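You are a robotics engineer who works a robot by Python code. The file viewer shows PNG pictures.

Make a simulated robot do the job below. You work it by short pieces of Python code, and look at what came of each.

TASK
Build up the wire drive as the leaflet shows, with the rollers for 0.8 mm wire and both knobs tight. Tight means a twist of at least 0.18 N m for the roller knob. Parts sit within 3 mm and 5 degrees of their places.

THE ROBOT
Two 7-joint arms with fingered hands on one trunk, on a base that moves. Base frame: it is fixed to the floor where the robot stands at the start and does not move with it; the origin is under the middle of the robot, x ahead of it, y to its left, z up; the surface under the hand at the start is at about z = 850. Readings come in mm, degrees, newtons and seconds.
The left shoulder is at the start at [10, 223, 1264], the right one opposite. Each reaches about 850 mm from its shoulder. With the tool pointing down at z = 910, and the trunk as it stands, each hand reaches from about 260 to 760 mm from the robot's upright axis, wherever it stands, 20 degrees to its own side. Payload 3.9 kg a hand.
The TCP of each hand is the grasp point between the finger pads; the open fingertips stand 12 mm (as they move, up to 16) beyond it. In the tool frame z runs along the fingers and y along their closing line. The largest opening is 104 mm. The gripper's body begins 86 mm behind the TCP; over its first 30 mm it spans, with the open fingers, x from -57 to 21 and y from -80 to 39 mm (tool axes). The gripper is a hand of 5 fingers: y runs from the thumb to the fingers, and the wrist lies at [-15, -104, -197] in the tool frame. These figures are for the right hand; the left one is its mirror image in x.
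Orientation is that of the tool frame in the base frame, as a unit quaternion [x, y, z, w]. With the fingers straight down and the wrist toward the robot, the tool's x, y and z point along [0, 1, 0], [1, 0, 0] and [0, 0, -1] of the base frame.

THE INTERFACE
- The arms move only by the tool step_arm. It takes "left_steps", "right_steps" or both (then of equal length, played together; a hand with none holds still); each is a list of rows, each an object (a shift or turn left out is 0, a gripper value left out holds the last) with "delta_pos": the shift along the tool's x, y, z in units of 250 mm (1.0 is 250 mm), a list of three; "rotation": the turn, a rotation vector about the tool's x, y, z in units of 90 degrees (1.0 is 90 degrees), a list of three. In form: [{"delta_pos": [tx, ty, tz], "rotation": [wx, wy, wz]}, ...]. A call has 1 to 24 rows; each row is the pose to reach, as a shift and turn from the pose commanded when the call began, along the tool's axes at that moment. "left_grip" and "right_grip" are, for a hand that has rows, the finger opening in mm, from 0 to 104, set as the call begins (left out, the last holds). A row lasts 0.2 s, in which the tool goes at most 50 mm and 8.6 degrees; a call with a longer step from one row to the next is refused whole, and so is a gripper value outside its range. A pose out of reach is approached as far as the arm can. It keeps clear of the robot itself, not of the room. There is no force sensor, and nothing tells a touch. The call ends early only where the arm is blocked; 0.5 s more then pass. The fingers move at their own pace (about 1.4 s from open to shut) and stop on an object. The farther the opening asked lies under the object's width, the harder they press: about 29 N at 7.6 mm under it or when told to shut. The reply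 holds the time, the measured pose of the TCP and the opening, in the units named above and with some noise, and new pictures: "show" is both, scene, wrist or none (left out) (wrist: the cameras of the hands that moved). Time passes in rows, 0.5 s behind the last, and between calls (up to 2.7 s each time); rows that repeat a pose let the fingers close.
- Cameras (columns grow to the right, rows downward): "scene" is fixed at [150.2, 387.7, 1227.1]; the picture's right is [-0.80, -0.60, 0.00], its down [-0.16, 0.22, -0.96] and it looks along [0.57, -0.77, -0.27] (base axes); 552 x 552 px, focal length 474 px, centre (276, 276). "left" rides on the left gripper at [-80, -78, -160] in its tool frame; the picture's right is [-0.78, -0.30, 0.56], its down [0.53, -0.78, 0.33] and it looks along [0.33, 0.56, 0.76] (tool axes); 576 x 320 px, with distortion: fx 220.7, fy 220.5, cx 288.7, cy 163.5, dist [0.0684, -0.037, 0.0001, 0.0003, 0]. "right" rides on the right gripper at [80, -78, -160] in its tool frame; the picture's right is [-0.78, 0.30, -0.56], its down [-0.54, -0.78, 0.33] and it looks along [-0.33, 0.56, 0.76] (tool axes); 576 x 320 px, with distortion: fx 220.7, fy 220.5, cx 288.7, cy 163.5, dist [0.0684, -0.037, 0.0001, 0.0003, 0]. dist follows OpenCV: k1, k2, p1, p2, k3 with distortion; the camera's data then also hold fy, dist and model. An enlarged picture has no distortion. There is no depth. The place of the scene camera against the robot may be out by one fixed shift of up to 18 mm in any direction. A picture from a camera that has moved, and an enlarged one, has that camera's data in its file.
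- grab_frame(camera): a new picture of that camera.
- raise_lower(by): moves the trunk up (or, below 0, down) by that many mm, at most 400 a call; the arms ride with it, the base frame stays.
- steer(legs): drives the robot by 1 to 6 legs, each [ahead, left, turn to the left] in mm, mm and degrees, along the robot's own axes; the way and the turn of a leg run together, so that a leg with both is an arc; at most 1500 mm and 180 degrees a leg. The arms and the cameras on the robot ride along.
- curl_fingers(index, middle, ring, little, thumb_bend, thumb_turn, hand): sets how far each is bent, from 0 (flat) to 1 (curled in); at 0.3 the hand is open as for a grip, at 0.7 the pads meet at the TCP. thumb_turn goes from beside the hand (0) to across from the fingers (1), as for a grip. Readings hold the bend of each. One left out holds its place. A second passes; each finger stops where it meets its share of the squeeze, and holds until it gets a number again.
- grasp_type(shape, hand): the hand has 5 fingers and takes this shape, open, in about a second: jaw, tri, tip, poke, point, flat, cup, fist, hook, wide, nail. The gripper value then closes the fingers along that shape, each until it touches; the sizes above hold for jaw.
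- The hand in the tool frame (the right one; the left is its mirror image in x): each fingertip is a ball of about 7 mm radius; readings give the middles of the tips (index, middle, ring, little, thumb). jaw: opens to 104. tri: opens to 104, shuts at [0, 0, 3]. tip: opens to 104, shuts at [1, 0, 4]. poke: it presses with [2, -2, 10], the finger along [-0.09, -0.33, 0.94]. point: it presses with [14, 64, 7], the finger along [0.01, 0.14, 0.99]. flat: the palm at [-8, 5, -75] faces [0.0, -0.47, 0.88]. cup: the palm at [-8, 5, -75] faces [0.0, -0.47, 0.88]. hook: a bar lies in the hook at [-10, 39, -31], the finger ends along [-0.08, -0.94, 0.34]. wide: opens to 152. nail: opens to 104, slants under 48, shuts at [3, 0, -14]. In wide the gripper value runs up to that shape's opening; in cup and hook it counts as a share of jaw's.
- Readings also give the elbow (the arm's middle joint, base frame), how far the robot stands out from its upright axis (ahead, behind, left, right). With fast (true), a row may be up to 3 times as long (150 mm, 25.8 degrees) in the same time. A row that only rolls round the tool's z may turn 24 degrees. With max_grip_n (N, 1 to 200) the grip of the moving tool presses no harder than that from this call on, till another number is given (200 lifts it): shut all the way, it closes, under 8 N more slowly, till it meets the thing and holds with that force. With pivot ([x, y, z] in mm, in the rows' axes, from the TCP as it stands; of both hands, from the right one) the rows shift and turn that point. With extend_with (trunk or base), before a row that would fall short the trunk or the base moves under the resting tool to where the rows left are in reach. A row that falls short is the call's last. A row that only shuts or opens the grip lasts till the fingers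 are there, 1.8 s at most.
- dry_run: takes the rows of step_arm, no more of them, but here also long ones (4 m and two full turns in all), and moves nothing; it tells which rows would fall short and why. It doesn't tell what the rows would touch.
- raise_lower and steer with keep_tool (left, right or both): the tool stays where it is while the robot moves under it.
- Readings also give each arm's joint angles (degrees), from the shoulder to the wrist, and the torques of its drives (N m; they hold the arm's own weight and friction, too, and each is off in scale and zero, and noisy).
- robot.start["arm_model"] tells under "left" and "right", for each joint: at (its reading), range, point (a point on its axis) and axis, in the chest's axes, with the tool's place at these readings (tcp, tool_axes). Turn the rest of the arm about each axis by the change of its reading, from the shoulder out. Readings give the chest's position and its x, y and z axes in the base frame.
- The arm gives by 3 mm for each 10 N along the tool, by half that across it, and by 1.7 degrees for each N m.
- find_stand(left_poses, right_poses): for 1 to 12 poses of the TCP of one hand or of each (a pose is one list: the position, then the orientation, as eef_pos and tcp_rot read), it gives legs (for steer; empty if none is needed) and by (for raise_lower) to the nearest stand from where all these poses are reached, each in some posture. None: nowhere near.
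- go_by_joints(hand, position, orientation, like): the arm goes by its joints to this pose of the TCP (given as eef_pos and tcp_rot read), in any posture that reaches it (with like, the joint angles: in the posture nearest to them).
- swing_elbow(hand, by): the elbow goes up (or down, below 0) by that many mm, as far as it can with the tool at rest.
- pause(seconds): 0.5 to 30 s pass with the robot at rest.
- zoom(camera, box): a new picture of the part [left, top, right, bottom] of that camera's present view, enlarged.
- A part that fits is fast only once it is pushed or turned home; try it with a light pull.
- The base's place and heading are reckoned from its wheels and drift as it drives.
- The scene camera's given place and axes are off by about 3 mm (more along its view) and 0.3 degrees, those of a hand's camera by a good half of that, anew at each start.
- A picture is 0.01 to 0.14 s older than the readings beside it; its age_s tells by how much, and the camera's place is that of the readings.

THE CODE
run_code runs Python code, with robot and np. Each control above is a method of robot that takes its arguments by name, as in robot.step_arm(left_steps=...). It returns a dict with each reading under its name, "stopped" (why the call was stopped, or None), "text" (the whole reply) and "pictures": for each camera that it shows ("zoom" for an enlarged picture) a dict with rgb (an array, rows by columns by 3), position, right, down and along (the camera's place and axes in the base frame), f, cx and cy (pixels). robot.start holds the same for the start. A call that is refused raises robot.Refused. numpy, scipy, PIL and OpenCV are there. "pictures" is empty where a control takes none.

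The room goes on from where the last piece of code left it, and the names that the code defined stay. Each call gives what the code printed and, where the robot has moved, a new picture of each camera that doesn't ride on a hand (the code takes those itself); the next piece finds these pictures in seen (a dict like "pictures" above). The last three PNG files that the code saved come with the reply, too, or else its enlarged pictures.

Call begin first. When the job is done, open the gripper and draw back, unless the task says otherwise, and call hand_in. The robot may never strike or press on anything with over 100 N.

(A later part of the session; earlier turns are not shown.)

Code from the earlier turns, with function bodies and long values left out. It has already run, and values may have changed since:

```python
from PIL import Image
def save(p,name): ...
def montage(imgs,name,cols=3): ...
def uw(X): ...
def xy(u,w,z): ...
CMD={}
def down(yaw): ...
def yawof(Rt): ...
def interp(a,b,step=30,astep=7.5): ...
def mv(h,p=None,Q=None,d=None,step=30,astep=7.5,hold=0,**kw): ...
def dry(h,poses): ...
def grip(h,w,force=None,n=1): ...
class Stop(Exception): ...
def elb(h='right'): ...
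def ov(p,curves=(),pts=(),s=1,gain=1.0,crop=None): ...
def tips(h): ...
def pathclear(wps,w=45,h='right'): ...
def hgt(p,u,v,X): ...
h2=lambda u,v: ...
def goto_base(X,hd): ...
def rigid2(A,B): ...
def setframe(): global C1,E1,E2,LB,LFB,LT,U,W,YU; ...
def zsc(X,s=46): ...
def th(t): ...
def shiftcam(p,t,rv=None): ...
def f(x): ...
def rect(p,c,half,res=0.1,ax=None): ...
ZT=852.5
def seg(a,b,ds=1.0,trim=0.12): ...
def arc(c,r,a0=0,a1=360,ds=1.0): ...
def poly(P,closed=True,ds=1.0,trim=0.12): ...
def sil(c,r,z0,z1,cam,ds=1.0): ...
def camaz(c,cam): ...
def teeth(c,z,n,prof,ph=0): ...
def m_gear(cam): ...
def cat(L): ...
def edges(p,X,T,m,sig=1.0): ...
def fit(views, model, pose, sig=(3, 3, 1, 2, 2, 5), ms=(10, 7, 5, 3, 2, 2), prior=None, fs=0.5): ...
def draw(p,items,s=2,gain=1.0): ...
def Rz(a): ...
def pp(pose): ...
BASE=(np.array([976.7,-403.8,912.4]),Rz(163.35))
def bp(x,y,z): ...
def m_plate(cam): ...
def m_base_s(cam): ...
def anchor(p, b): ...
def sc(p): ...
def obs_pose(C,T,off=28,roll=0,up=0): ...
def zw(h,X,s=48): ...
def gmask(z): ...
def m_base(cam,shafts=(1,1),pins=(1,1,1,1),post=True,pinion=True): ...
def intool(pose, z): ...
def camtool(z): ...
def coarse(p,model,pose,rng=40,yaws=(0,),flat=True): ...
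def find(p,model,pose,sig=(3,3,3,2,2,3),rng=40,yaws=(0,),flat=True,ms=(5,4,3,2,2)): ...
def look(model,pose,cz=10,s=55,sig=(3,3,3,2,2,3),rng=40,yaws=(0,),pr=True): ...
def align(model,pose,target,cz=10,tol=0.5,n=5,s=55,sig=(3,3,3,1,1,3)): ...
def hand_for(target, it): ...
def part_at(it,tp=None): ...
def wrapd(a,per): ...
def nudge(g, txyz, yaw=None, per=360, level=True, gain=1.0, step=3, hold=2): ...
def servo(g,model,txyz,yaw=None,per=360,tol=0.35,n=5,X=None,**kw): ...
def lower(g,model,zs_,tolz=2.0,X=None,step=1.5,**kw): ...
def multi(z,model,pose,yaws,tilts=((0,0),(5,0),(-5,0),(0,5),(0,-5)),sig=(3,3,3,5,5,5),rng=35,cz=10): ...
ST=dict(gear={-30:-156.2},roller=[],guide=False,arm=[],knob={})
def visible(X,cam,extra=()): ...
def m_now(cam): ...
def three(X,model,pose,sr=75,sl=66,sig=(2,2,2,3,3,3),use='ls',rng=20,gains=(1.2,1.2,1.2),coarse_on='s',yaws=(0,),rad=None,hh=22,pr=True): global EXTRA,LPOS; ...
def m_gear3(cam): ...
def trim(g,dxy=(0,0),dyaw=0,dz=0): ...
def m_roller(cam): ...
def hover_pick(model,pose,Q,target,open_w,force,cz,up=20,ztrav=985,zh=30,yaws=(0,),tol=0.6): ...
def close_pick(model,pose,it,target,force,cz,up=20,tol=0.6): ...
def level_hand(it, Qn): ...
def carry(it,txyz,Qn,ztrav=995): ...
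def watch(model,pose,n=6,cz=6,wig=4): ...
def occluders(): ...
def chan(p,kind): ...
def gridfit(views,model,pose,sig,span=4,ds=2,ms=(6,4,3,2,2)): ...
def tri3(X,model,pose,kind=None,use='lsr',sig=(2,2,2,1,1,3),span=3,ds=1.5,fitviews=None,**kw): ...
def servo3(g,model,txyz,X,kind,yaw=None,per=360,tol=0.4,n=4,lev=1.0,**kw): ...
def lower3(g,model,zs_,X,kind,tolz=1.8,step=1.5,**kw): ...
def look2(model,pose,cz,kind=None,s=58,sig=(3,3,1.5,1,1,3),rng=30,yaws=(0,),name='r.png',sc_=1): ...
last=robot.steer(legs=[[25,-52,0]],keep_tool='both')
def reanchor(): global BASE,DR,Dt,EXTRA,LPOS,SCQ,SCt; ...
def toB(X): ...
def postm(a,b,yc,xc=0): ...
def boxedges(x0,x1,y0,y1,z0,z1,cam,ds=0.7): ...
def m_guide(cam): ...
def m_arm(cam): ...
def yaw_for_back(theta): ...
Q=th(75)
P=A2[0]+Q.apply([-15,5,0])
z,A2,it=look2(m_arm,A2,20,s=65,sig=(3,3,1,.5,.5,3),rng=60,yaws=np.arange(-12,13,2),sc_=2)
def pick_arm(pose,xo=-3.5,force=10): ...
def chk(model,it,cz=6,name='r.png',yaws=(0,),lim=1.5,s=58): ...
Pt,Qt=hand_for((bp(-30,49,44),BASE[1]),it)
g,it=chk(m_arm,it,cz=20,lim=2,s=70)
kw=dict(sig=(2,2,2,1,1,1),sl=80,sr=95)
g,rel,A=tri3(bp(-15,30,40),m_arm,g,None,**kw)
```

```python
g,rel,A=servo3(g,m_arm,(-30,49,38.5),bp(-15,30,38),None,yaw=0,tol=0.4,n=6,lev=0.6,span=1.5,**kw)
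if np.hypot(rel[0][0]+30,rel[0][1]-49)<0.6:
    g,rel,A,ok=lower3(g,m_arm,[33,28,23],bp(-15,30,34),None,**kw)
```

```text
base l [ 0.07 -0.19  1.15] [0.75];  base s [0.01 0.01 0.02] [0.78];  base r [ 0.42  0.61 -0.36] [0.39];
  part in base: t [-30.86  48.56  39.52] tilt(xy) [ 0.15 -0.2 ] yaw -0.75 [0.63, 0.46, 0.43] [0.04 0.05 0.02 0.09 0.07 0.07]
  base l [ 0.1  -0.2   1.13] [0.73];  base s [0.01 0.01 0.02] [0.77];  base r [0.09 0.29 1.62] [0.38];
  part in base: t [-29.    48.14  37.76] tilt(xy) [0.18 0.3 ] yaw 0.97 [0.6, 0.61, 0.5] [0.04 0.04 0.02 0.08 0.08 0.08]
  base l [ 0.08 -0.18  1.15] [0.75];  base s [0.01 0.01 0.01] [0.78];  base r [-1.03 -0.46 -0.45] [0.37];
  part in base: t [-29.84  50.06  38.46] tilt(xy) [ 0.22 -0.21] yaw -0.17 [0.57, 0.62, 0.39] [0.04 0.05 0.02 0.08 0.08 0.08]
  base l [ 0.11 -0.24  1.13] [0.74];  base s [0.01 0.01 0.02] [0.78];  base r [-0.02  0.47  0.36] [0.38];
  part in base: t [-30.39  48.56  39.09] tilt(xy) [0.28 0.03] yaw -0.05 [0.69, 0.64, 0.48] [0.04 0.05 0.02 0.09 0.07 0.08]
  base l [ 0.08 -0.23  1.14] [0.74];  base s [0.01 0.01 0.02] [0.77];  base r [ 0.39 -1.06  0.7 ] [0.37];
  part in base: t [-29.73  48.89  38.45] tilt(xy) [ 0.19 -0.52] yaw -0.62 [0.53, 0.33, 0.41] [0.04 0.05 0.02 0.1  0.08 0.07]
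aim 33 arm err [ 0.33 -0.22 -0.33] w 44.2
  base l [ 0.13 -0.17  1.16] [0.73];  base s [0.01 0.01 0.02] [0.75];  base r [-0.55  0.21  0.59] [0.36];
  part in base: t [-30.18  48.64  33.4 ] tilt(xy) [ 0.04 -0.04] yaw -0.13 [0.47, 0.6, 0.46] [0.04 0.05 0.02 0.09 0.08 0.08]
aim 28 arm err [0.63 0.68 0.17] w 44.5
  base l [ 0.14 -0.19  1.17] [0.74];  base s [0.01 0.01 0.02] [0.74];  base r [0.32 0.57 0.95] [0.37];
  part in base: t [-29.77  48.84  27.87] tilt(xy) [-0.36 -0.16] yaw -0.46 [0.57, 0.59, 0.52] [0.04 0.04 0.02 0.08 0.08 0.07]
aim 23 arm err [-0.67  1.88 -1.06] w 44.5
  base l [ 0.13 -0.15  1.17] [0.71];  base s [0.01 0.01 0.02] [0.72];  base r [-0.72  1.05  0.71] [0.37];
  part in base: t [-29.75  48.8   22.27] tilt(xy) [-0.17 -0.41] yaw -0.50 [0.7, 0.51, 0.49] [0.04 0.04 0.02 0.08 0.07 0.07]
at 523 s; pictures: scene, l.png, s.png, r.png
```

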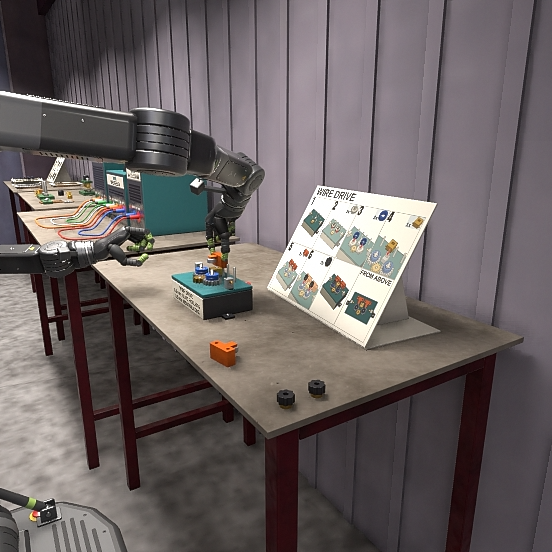

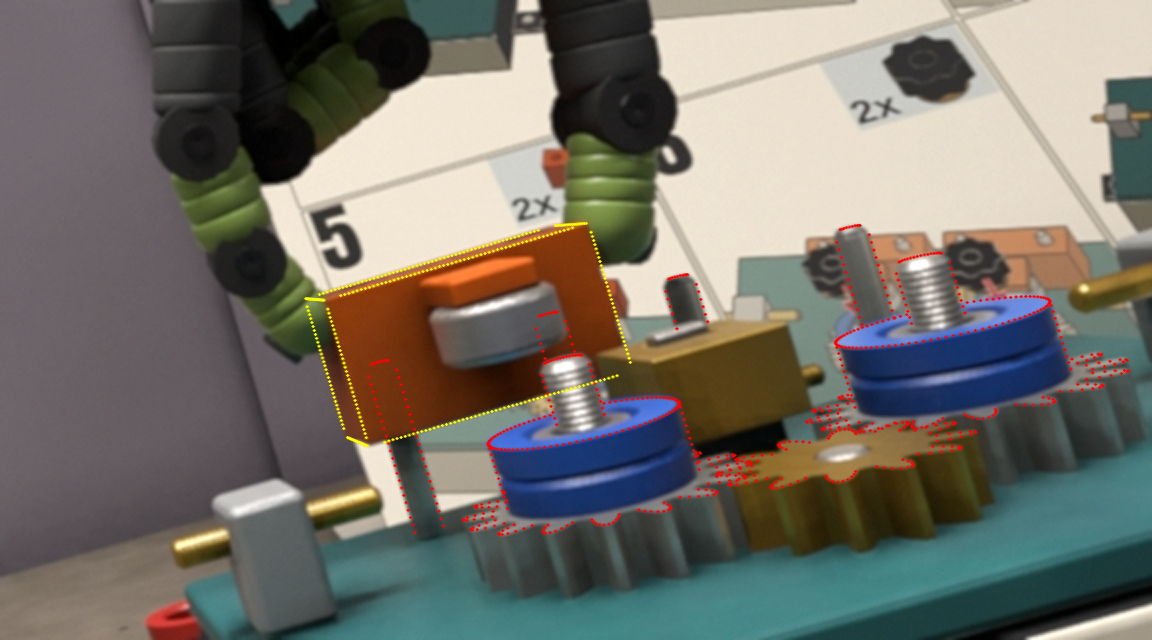

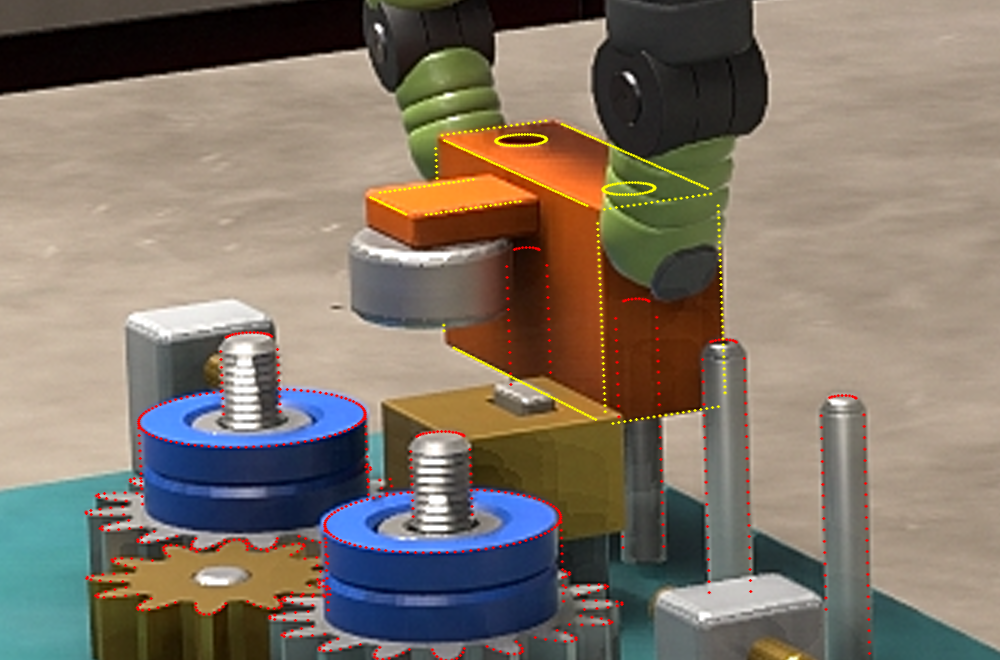

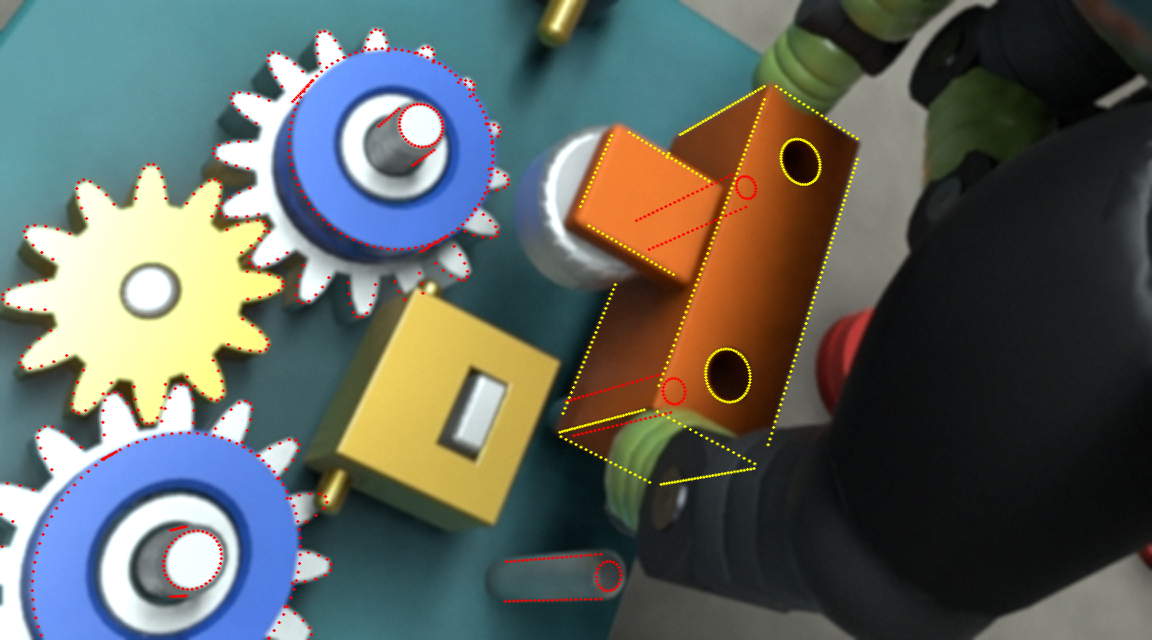

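```python
g,rel,A,ok=lower3(g,m_arm,[16.5],bp(-15,30,32),None,**kw)
assert ok
grip('right',54,n=4)
mv('right',d=[0,0,35],step=6,hold=1)
g,rel,A=tri3(bp(-15,30,22),m_arm,(bp(-30,49,0.5),BASE[1]),None,span=1.5,**kw)
```

```text
aim 16.5 arm err [-0.17  1.28 -0.58] w 44.5
  base l [ 0.12 -0.13  1.14] [0.69];  base s [0.01 0.01 0.02] [0.72];  base r [-0.25  0.71  0.65] [0.36];
  part in base: t [-29.7   48.78  17.02] tilt(xy) [-0.15 -0.68] yaw -0.90 [0.56, 0.48, 0.52] [0.04 0.04 0.02 0.07 0.08 0.08]
grip 54 -> 54.4 [0.49, 0.93, 0.95, 0.96, 0.49, 1.0] [[-0.2, 34.2, 5.0], [-8.0, -3.7, -47.5], [-24.0, -7.3, -56.1], [-36.0, -8.0, -62.0], [-0.6, -35.1, 3.0]]
right t 527.4 pos [ 991.6 -455.7  991.9] yaw -17.2 err [-0.77  0.28 -0.48] aerr [0.4  0.07 0.06] w 54.4
  base l [ 0.4  -0.19  1.18] [0.68];  base s [0.02 0.01 0.01] [0.7];  base r [-1.61 -0.38  1.41] [0.41];
  part in base: t [-30.07  49.1    0.37] tilt(xy) [-0.01 -0.77] yaw 0.23 [0.66, 0.69, 0.71] [0.03 0.04 0.02 0.08 0.06 0.07]
at 527 s; pictures: scene, l.png, s.png, r.png
```

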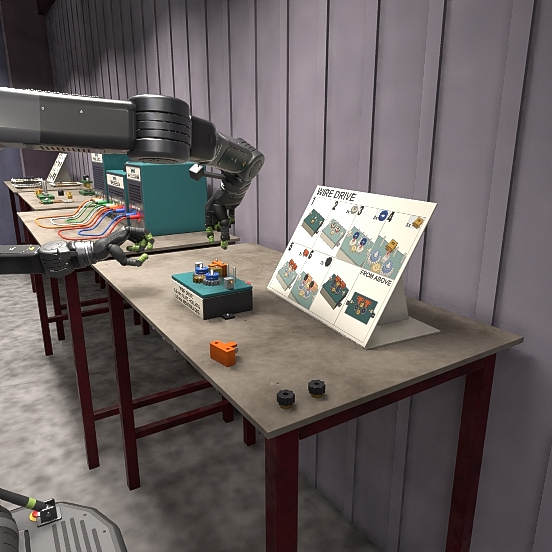

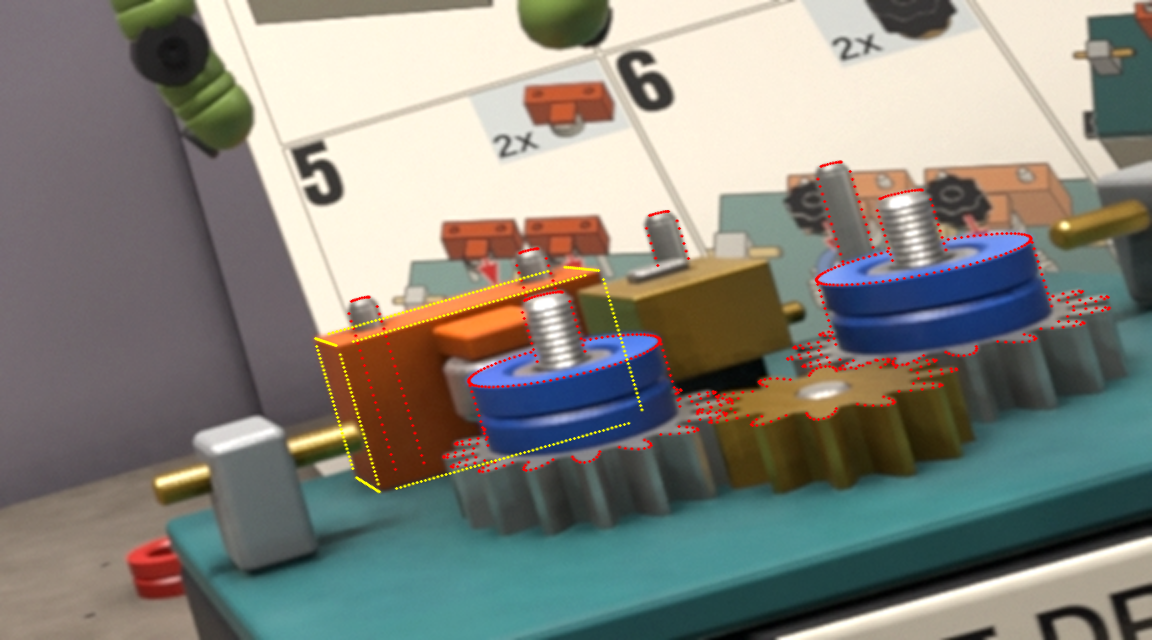

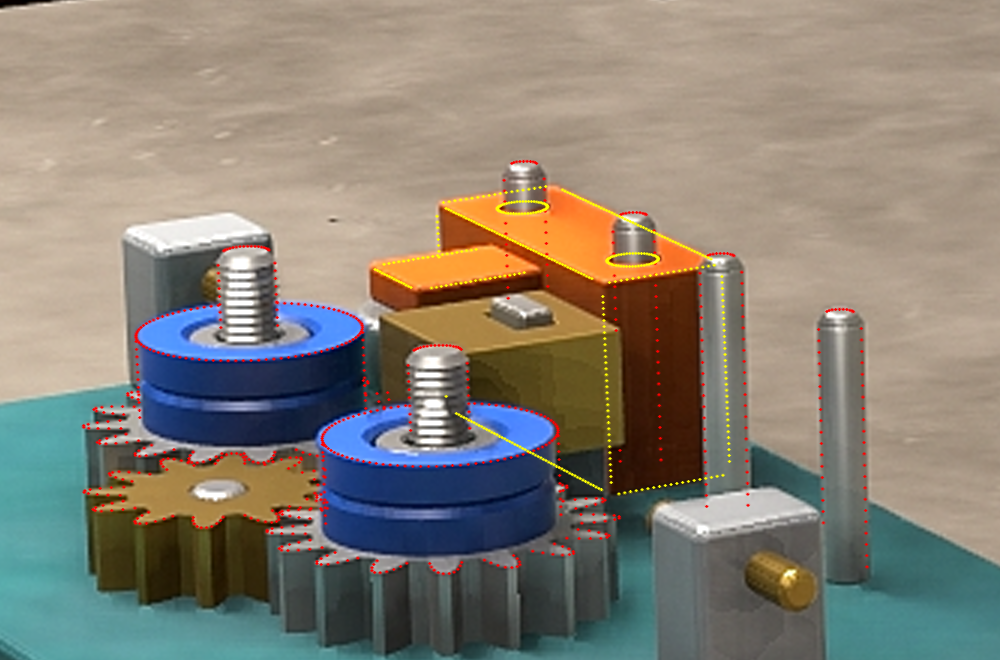

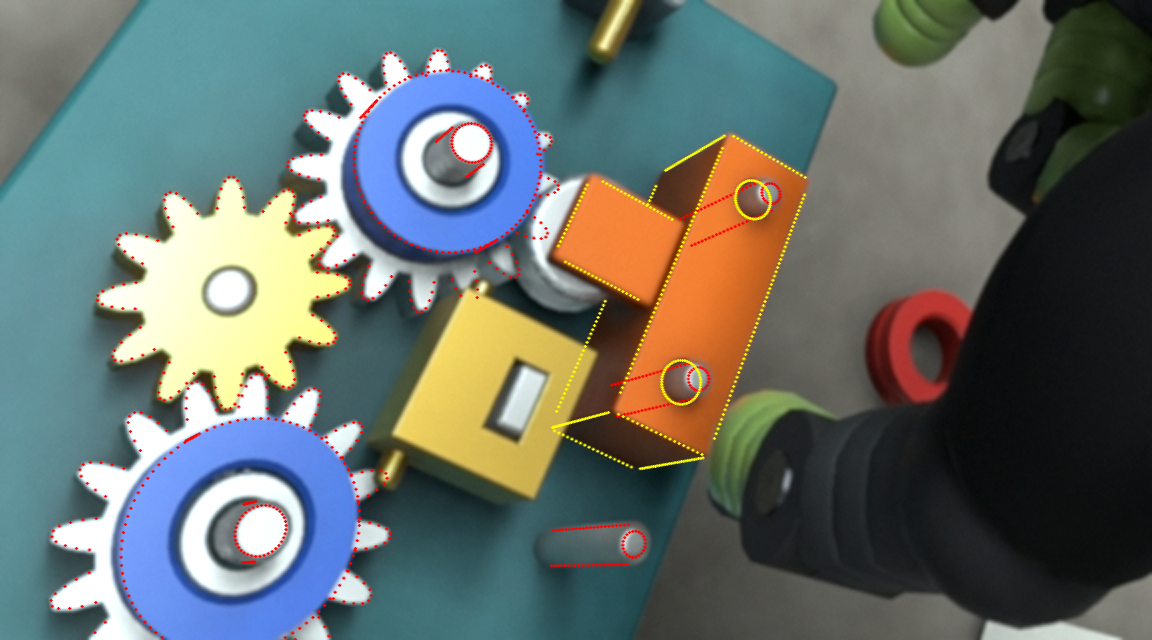

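```python
ST['arm']=[-30]
A1=(xy(233,38,ZT),Rz(yaw_for_back(-101)))
grip('right',68)
Q=th(169); P=A1[0]+Q.apply([-15,5,0]); 
print(dry('right',interp(CMD['right'],(xy(330,130,992),th(90)),60,15)+interp((xy(330,130,992),th(90)),(np.r_[P[:2],935],Q),60,15)+[(np.r_[A1[0][:2],879],Q)])[:300])
mv('right',xy(330,130,992),th(90),astep=6,quiet=True); elb()
mv('right',np.r_[P[:2],935],Q,astep=5,step=15,hold=2); elb()
z,A1,it=look2(m_arm,A1,20,s=65,sig=(3,3,1,.5,.5,3),rng=60,yaws=np.arange(-8,9,2),sc_=2)
print(uw(A1[0]))
```

```text
grip 68 -> 67.6 [0.44, 0.93, 0.95, 0.96, 0.45, 1.0] [[-0.3, 41.0, 3.8], [-8.0, -3.7, -47.5], [-24.3, -7.4, -55.1], [-36.0, -8.0, -62.0], [0.0, -40.6, 3.6]]
every row is in reach
right fingertips at the last pose, as now bent (base frame): [[682.0, -209.0, 875.0], [728.0, -206.0, 926.0], [732.0, -189.0, 934.0], [734.0, -179.0, 941.0], [763.0, -218.0, 876.0]]
elbow uw [ 101.76 -158.25 1304.7 ] [104.0, 54.9, -122.6, 111.8, 51.0, -50.0, 73.8]
right t 536.0 pos [ 720.3 -197.6  937. ] yaw 174.4 err [ 0.09 -0.13  2.  ] aerr [-0.   -0.    0.38] w 67.8
elbow uw [  99.71 -160.86 1265.8 ] [91.9, 56.6, -119.0, 116.5, 54.6, -94.5, 143.4]
   t [ 725.12 -217.48  853.78] tilt(xy) [-0.06  0.07] yaw -6.50 [0.84] in tool [19.11 -6.94 82.42] tilt [ 0.07 -0.06]
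[235.76  41.93 853.78]
at 536 s; pictures: scene, r.png
```

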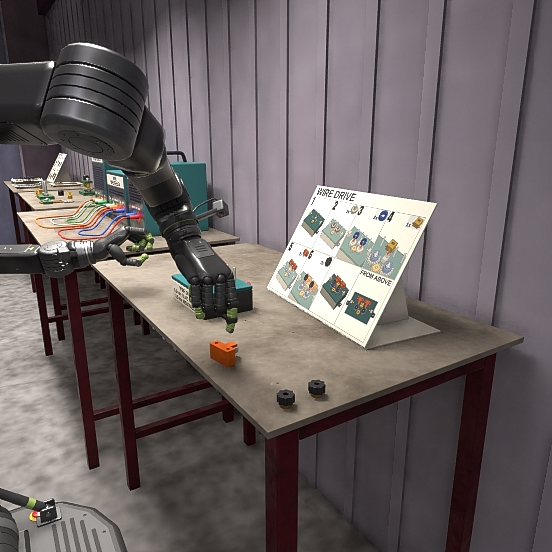

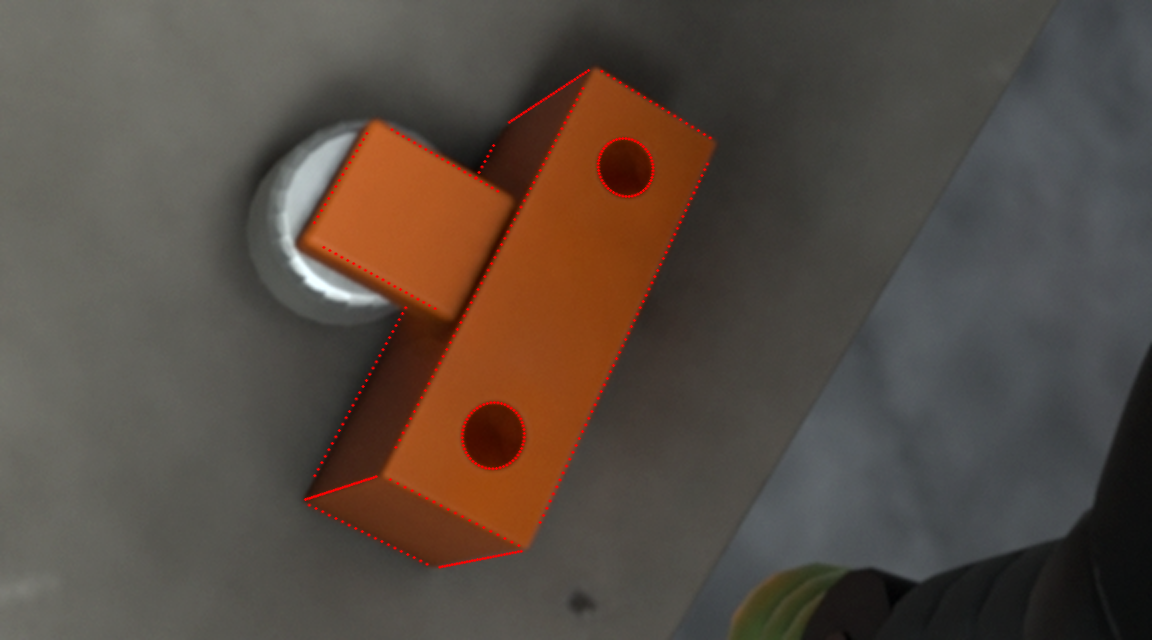

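```python
g,it=pick_arm(A1)
```

```text
right t 537.7 pos [ 724.  -222.2  903.8] yaw 173.8 err [-0.72 -1.25  1.02] aerr [-0.   -0.    0.34] w 67.8
   t [ 723.91 -215.45  853.3 ] tilt(xy) [-0.41 -0.27] yaw -6.80 [0.72] in tool [-4.23 -0.52 50.1 ] tilt [-0.31 -0.38]
right t 539.1 pos [ 724.4 -222.7  880.6] yaw 173.8 err [-0.92 -2.41 -1.07] aerr [0.01 0.16 0.34] w 67.8
   t [ 725.99 -217.37  852.23] tilt(xy) [-0.53  0.25] yaw -6.97 [0.61] in tool [-4.06 -0.34 28.68]
   t [ 724.02 -216.56  852.9 ] tilt(xy) [-0.5   0.63] yaw -7.10 [0.59] in tool [-2.97 -0.16 26.5 ]
[  89.06   -0.57 -179.44]
grip 0 -> 45.9 [0.52, 1.0, 1.0, 1.0, 0.52, 1.0] [[-0.4, 30.1, 3.8], [-7.1, -3.7, -56.5], [-24.3, -5.7, -64.0], [-36.5, -6.2, -69.7], [0.0, -32.0, 3.5]]
right t 543.3 pos [ 725.  -220.3  884.5] yaw 173.8 err [-0.72 -0.53 -0.5 ] aerr [-0.   -0.    0.34] w 45.4
543.3 in tool [-3.03 -0.52 26.38] tilt [ 0.12 -0.4 ] [0.53] 45.4 [[-0.4, 30.1, 3.8], [-7.3, -2.2, -58.4], [0.0, -32.0, 3.5]]
546.1 in tool [-3.21 -0.68 26.15] tilt [ 0.07 -0.27] [0.5] 45.4 [[-0.4, 30.1, 3.8], [-7.3, -2.2, -58.4], [0.0, -32.0, 3.5]]
548.8 in tool [-3.17 -0.64 26.28] tilt [ 0.04 -0.48] [0.52] 45.4 [[-0.4, 30.1, 3.8], [-7.3, -2.2, -58.4], [0.0, -32.0, 3.5]]
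551.5 in tool [-3.24 -0.73 26.26] tilt [ 0.03 -0.5 ] [0.5] 45.4 [[-0.4, 30.1, 3.8], [-7.3, -2.2, -58.4], [0.0, -32.0, 3.5]]
at 551 s; pictures: scene, r.png, s.png
```

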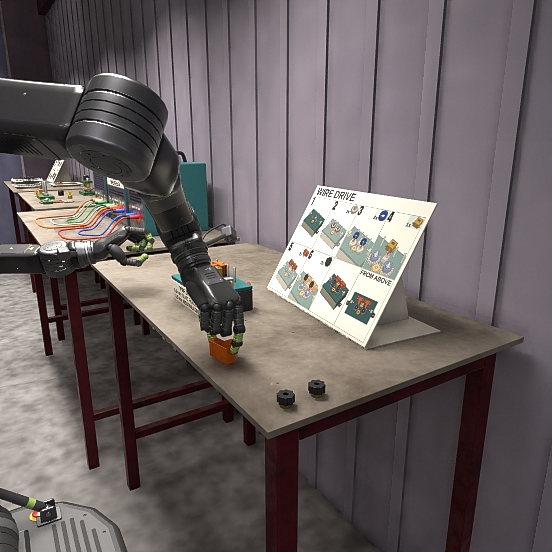

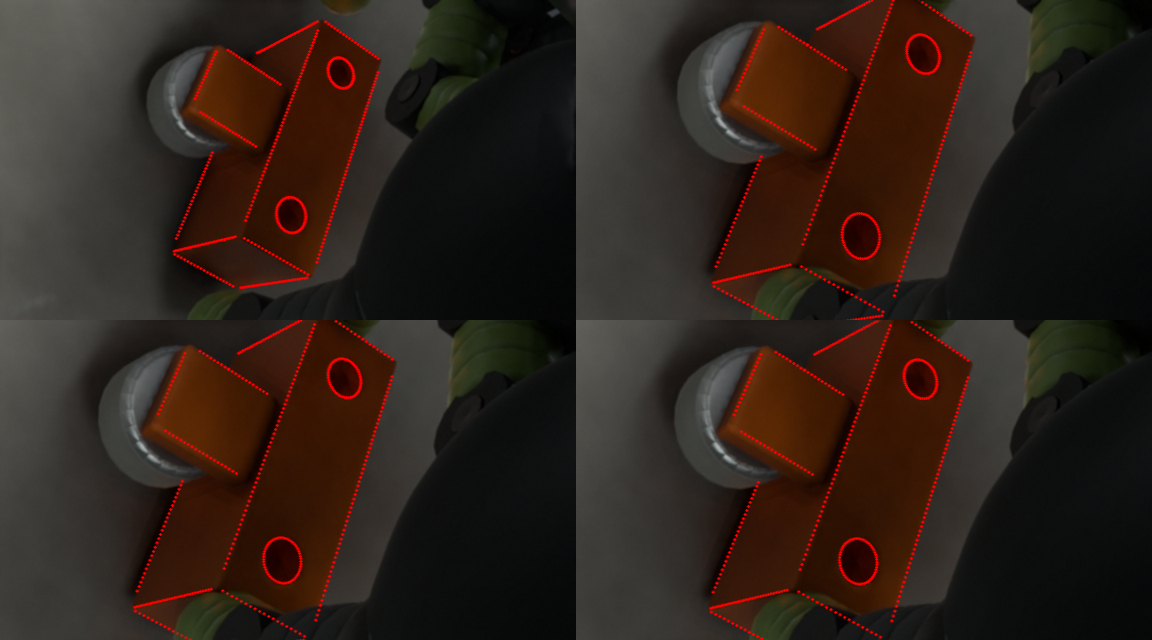

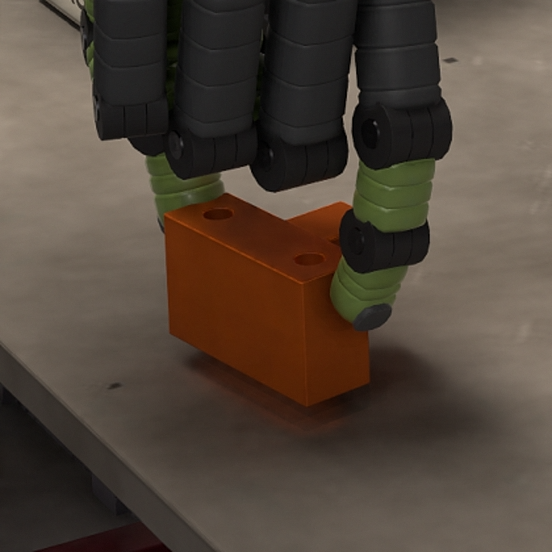

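```python
mv('right',xy(245,70,900),step=6,hold=1); g,it=chk(m_arm,it,cz=20,lim=2.5,s=70)
print(pathclear([(xy(290,130,905),th(95)),(xy(340,165,925),th(20))],w=50))
mv('right',xy(290,130,905),th(95),step=15,astep=4,hold=1); g,it=chk(m_arm,it,cz=20,lim=2.5,s=70); elb()
mv('right',xy(340,165,925),th(20),step=15,astep=4,hold=1); g,it=chk(m_arm,it,cz=20,lim=2.5,s=70); elb()
mv('right',xy(365,175,990),th(0),step=10,astep=4,hold=1); g,it=chk(m_arm,it,cz=20,lim=2.5,s=70); elb()
Pt,Qt=hand_for((bp(30,49,44),BASE[1]),it); print(Pt,YU-yawof(Qt))
mv('right',np.r_[Pt[:2],990],Qt,step=12,astep=3,hold=1); mv('right',Pt,Qt,step=4,hold=2); elb(); g,it=chk(m_arm,it,cz=20,lim=2.5,s=70)
g,rel,A=tri3(bp(15,30,40),m_arm,g,None,**kw)
g,rel,A=servo3(g,m_arm,(30,49,38.5),bp(15,30,38),None,yaw=0,tol=0.5,n=6,lev=0.6,span=1.5,**kw)
```

```text
right t 553.2 pos [ 724.5 -248.2  901.7] yaw 173.8 err [-1.25 -1.18  1.7 ] aerr [-0.   -0.    0.34] w 45.4
553.2 in tool [-3.33 -0.49 26.86] tilt [ 0.11 -0.27] [0.54] 45.4
[(130, 417), (126, 383)]
right t 557.4 pos [ 750.5 -318.1  904.7] yaw -111.8 err [-0.77 -0.55 -0.3 ] aerr [-0.09  0.13  0.19] w 45.4
557.4 in tool [-3.38 -0.4  25.61] tilt [-0.38 -0.18] [0.67] 45.4
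elbow uw [ 102.81 -155.85 1263.  ] [92.7, 55.1, -124.9, 104.9, 37.2, -44.3, 83.9]
right t 561.9 pos [ 786.3 -366.9  925.7] yaw -36.7 err [-2.58 -1.28  0.7 ] aerr [ 0.26 -0.26  0.31] w 45.4
561.9 in tool [-3.36 -0.83 27.26] tilt [-0.14 -0.44] [0.62] 45.4
elbow uw [ 137.91 -123.07 1223.6 ] [80.5, 46.9, -101.5, 72.5, 124.3, -48.6, -64.1]
right t 564.0 pos [ 810.8 -384.7  988.5] yaw -16.7 err [ 0.93 -2.22 -1.5 ] aerr [0.02 0.16 0.3 ] w 45.2
564.0 in tool [-2.99  0.98 28.21] tilt [0.33 0.1 ] [0.59] 45.2
elbow uw [ 168.25  -89.78 1245.5 ] [85.8, 39.6, -97.9, 63.9, 128.5, -68.0, -78.5]
[ 932.94 -437.85  984.59] -1.122136946141124
right t 567.6 pos [ 933.1 -438.1  989.6] yaw -15.7 err [ 0.16 -0.25 -0.4 ] aerr [-0.1  -0.05  0.17] w 45.4
right t 568.9 pos [ 933.6 -438.5  984.3] yaw -15.7 err [ 0.66 -0.65 -0.29] aerr [-0.1  -0.05  0.17] w 45.8
elbow uw [ 243.03  -47.26 1239.6 ] [85.3, 24.5, -98.4, 60.8, 126.0, -60.9, -68.9]
568.9 in tool [-3.21 -0.96 26.56] tilt [ 0.31 -0.91] [0.59] 45.8
  base l [ 0.46 -0.31  1.19] [0.7];  base s [0.02 0.01 0.02] [0.76];  base r [-0.38  0.59  0.12] [0.46];
  part in base: t [31.54 49.56 44.72] tilt(xy) [-0.09 -0.28] yaw 2.06 [0.7, 0.61, 0.53] [0.04 0.04 0.02 0.08 0.07 0.07]
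  base l [ 0.46 -0.36  1.09] [0.7];  base s [0.02 0.01 0.01] [0.74];  base r [-0.62  0.14  1.71] [0.42];
  part in base: t [29.61 47.24 38.45] tilt(xy) [-0.01  0.16] yaw -0.43 [0.49, 0.61, 0.51] [0.05 0.04 0.02 0.08 0.07 0.08]
  base l [ 0.4  -0.33  1.12] [0.7];  base s [0.02 0.02 0.02] [0.75];  base r [ 0.12 -0.24  0.33] [0.42];
  part in base: t [30.02 48.5  37.98] tilt(xy) [-0.18  0.1 ] yaw -0.59 [0.52, 0.61, 0.55] [0.04 0.04 0.02 0.08 0.07 0.07]
at 571 s; pictures: scene, l.png, s.png, r.png
```

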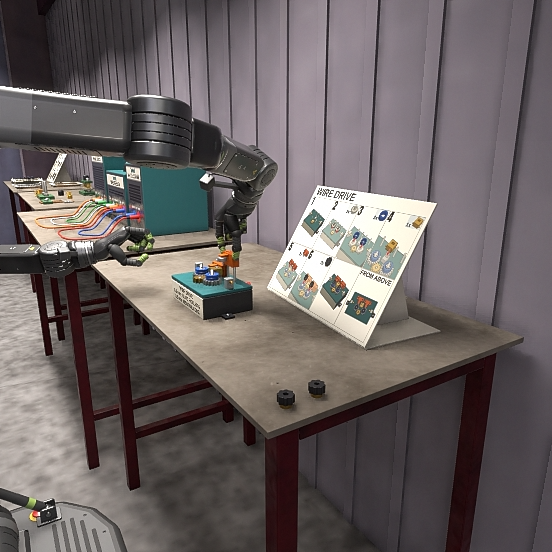

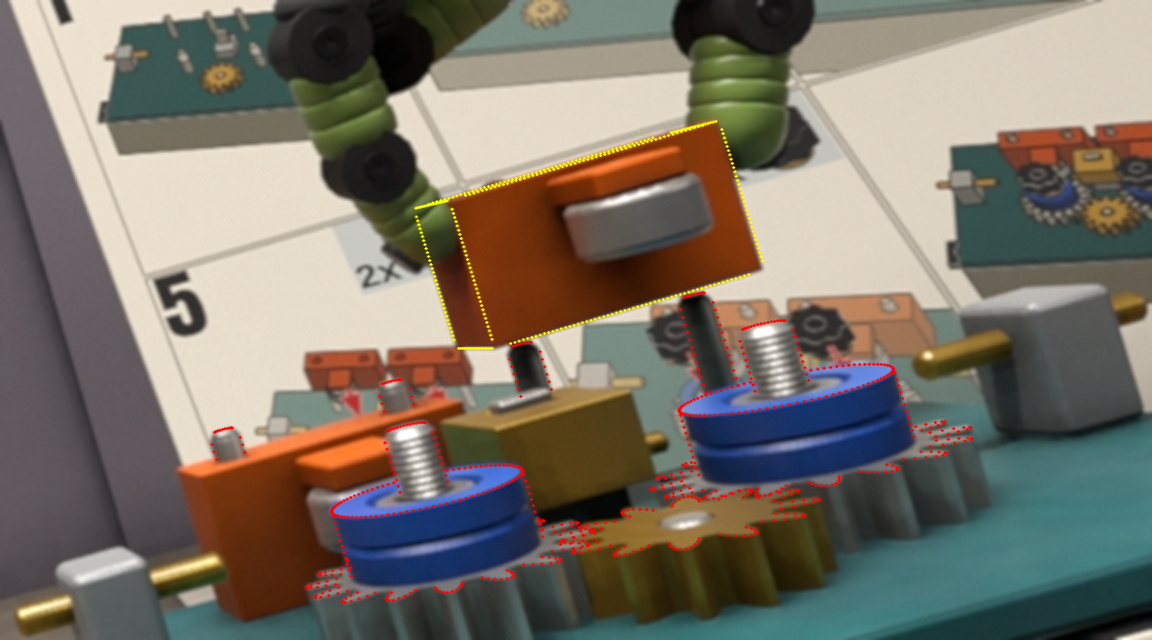

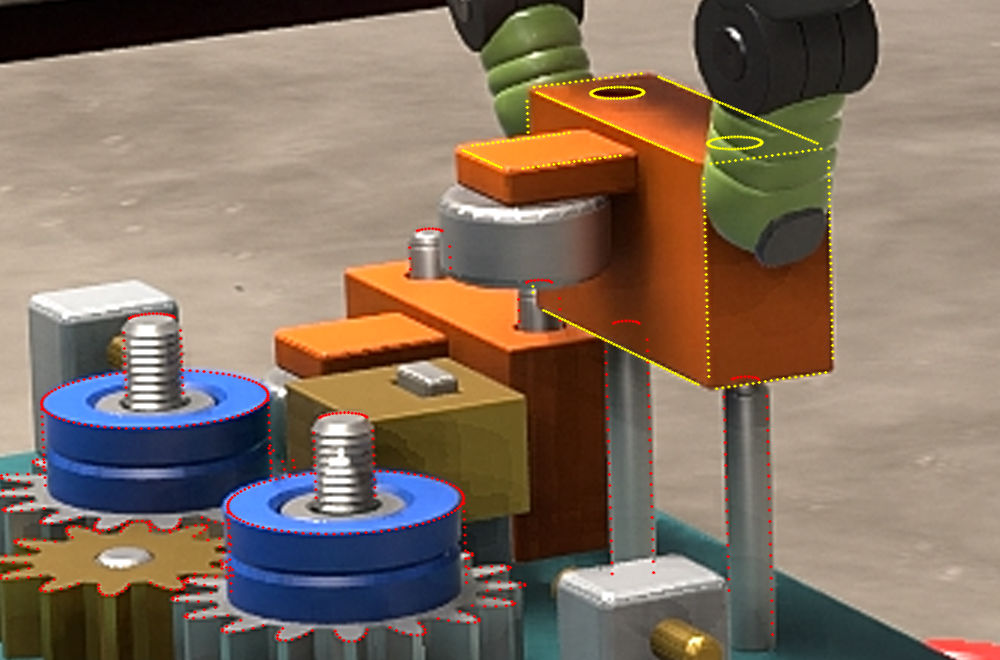

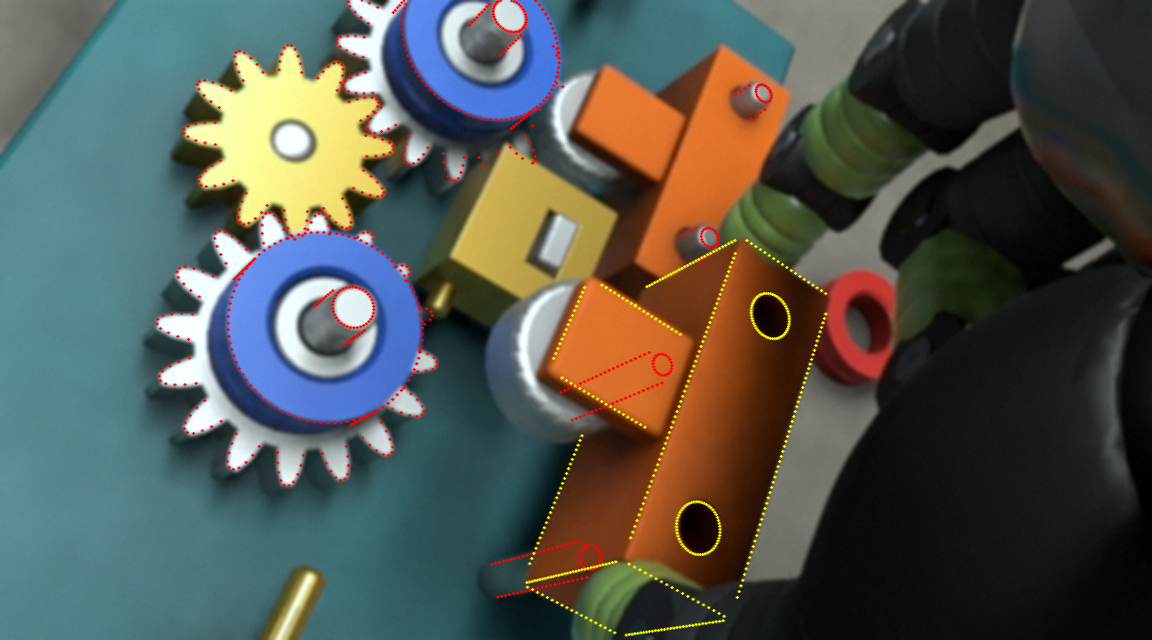

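```python
g=trim(g,(0,0.4),0.5)
g,rel,A,ok=lower3(g,m_arm,[33,28,22,17.2],bp(15,30,32),None,**kw)
if ok:
    grip('right',54,n=4)
    mv('right',d=[0,0,35],step=6,hold=1)
    g,rel,A=tri3(bp(15,30,22),m_arm,(bp(30,49,0.5),BASE[1]),None,span=1.5,**kw)
```

```text
aim 33 arm err [ 0.21 -0.74 -0.45] w 45.4
  base l [ 0.44 -0.23  1.16] [0.7];  base s [0.02 0.02 0.02] [0.73];  base r [-1.03  0.13 -0.61] [0.4];
  part in base: t [29.97 49.33 33.66] tilt(xy) [-0.22  1.64] yaw 0.08 [0.59, 0.58, 0.54] [0.04 0.04 0.02 0.08 0.07 0.07]
aim 28 arm err [-0.19  1.06 -0.09] w 45.1
  base l [ 0.49 -0.19  1.18] [0.69];  base s [0.02 0.02 0.01] [0.71];  base r [-0.52  0.46 -0.43] [0.4];
  part in base: t [30.06 49.3  27.73] tilt(xy) [-0.21  0.02] yaw 0.13 [0.54, 0.64, 0.54] [0.04 0.04 0.02 0.07 0.07 0.06]
aim 22 arm err [-0.99  0.16  0.23] w 45.1
  base l [ 0.44 -0.19  1.17] [0.66];  base s [0.02 0.02 0.01] [0.71];  base r [-0.34 -0.1   0.49] [0.4];
  part in base: t [29.79 49.02 21.99] tilt(xy) [-0.28  0.28] yaw 0.33 [0.52, 0.63, 0.41] [0.04 0.04 0.02 0.07 0.07 0.07]
aim 17.2 arm err [1.01 0.76 0.12] w 45.1
  base l [ 0.52 -0.18  1.22] [0.65];  base s [0.02 0.02 0.02] [0.69];  base r [0.46 0.77 0.34] [0.38];
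  part in base: t [29.38 48.9  17.4 ] tilt(xy) [-0.26 -0.11] yaw 0.29 [0.43, 0.63, 0.54] [0.04 0.05 0.02 0.08 0.07 0.07]
grip 54 -> 54.5 [0.48, 0.93, 0.95, 0.96, 0.49, 1.0] [[0.1, 33.6, 3.8], [-9.0, -3.8, -46.2], [-25.1, -7.4, -54.9], [-37.1, -7.5, -61.8], [0.1, -35.3, 3.9]]
right t 580.1 pos [ 933.2 -438.2  992.6] yaw -16.8 err [-0.69  1.16  0.32] aerr [ 0.06 -0.08  0.15] w 54.5
  base l [ 0.54 -0.27  1.13] [0.68];  base s [0.02 0.01 0.01] [0.71];  base r [-0.96  0.59  0.54] [0.46];
  part in base: t [29.65 49.29  0.38] tilt(xy) [ 0.05 -0.59] yaw 0.62 [0.49, 0.73, 0.71] [0.04 0.04 0.02 0.08 0.06 0.07]
at 580 s; pictures: scene, l.png, s.png, r.png
```

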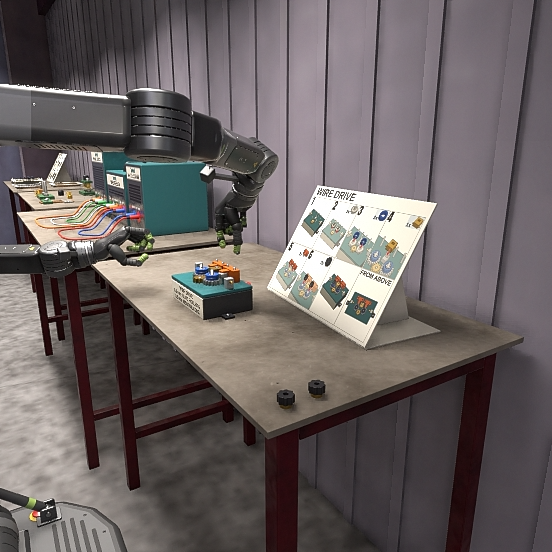

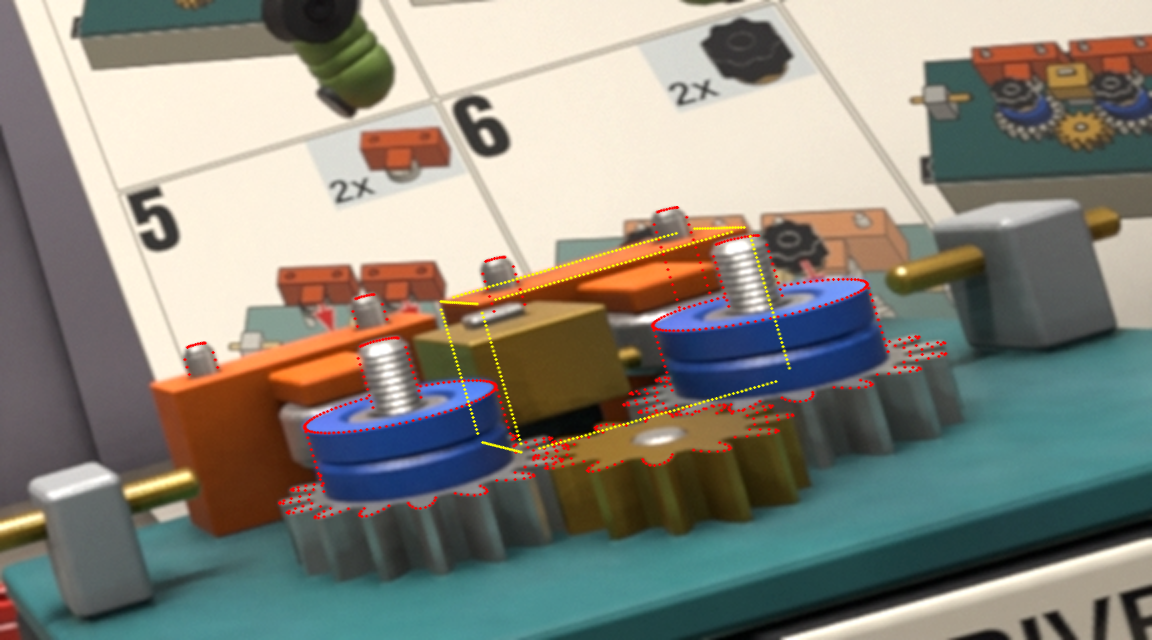

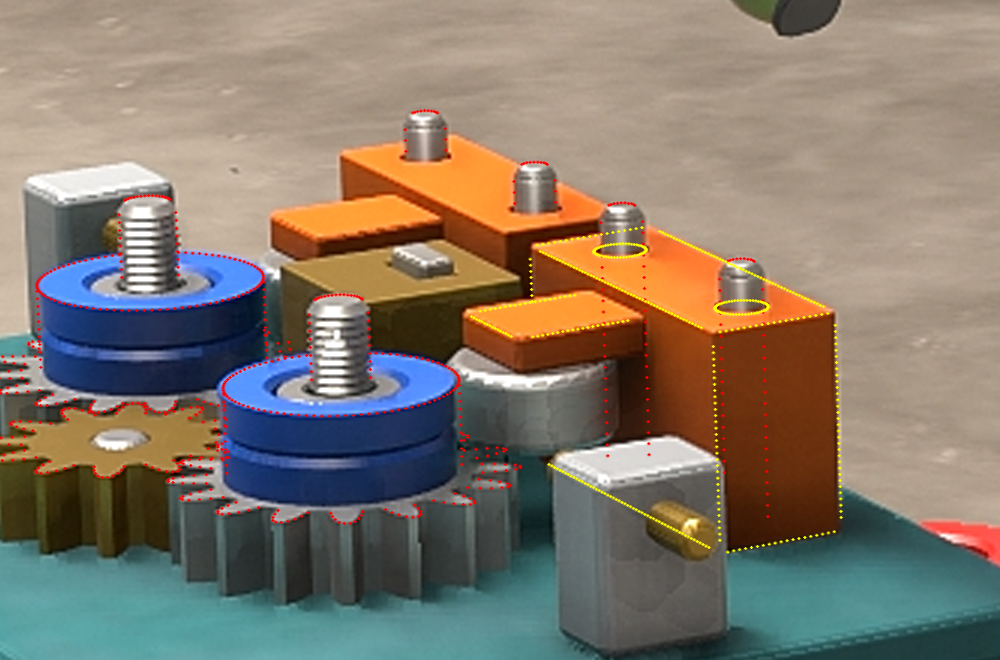

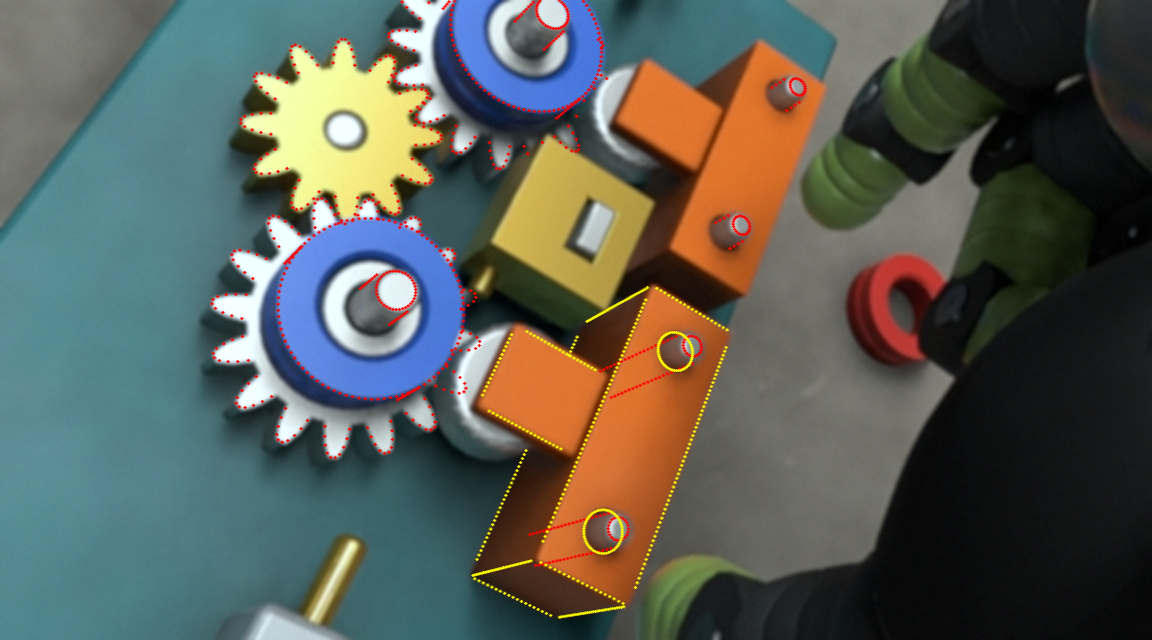

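```python
ST['arm']=[-30,30]
grip('right',42)
Xk=xy(52,108,ZT+20); Q=th(95)
mv('right',xy(330,130,992),th(60),astep=6,quiet=True)
P=Xk+Q.apply([-18,8,0]); P[2]=925; mv('right',P,Q,hold=2); elb()
ZK=zw('right',Xk,48); Image.fromarray(ov(ZK,s=2,gain=1.6)).save('r.png'); SK=zsc(Xk,25); Image.fromarray(ov(SK,s=2,gain=1.5)).save('s.png')
```

```text
grip 42 -> 41.4 [0.55, 0.93, 0.95, 0.96, 0.53, 1.0] [[0.3, 26.8, 3.3], [-9.1, -4.8, -47.2], [-25.1, -7.4, -54.9], [-36.2, -7.8, -62.5], [-0.1, -27.6, 3.0]]
right t 587.7 pos [ 510.9 -228.3  925.3] yaw -111.7 err [ 0.52 -0.6   0.3 ] aerr [-0.09  0.13  0.3 ] w 42.1
elbow uw [  52.36 -261.52 1260.4 ] [90.8, 75.5, -118.8, 78.1, 90.9, -25.8, 8.0]
at 588 s; pictures: scene, r.png, s.png
```

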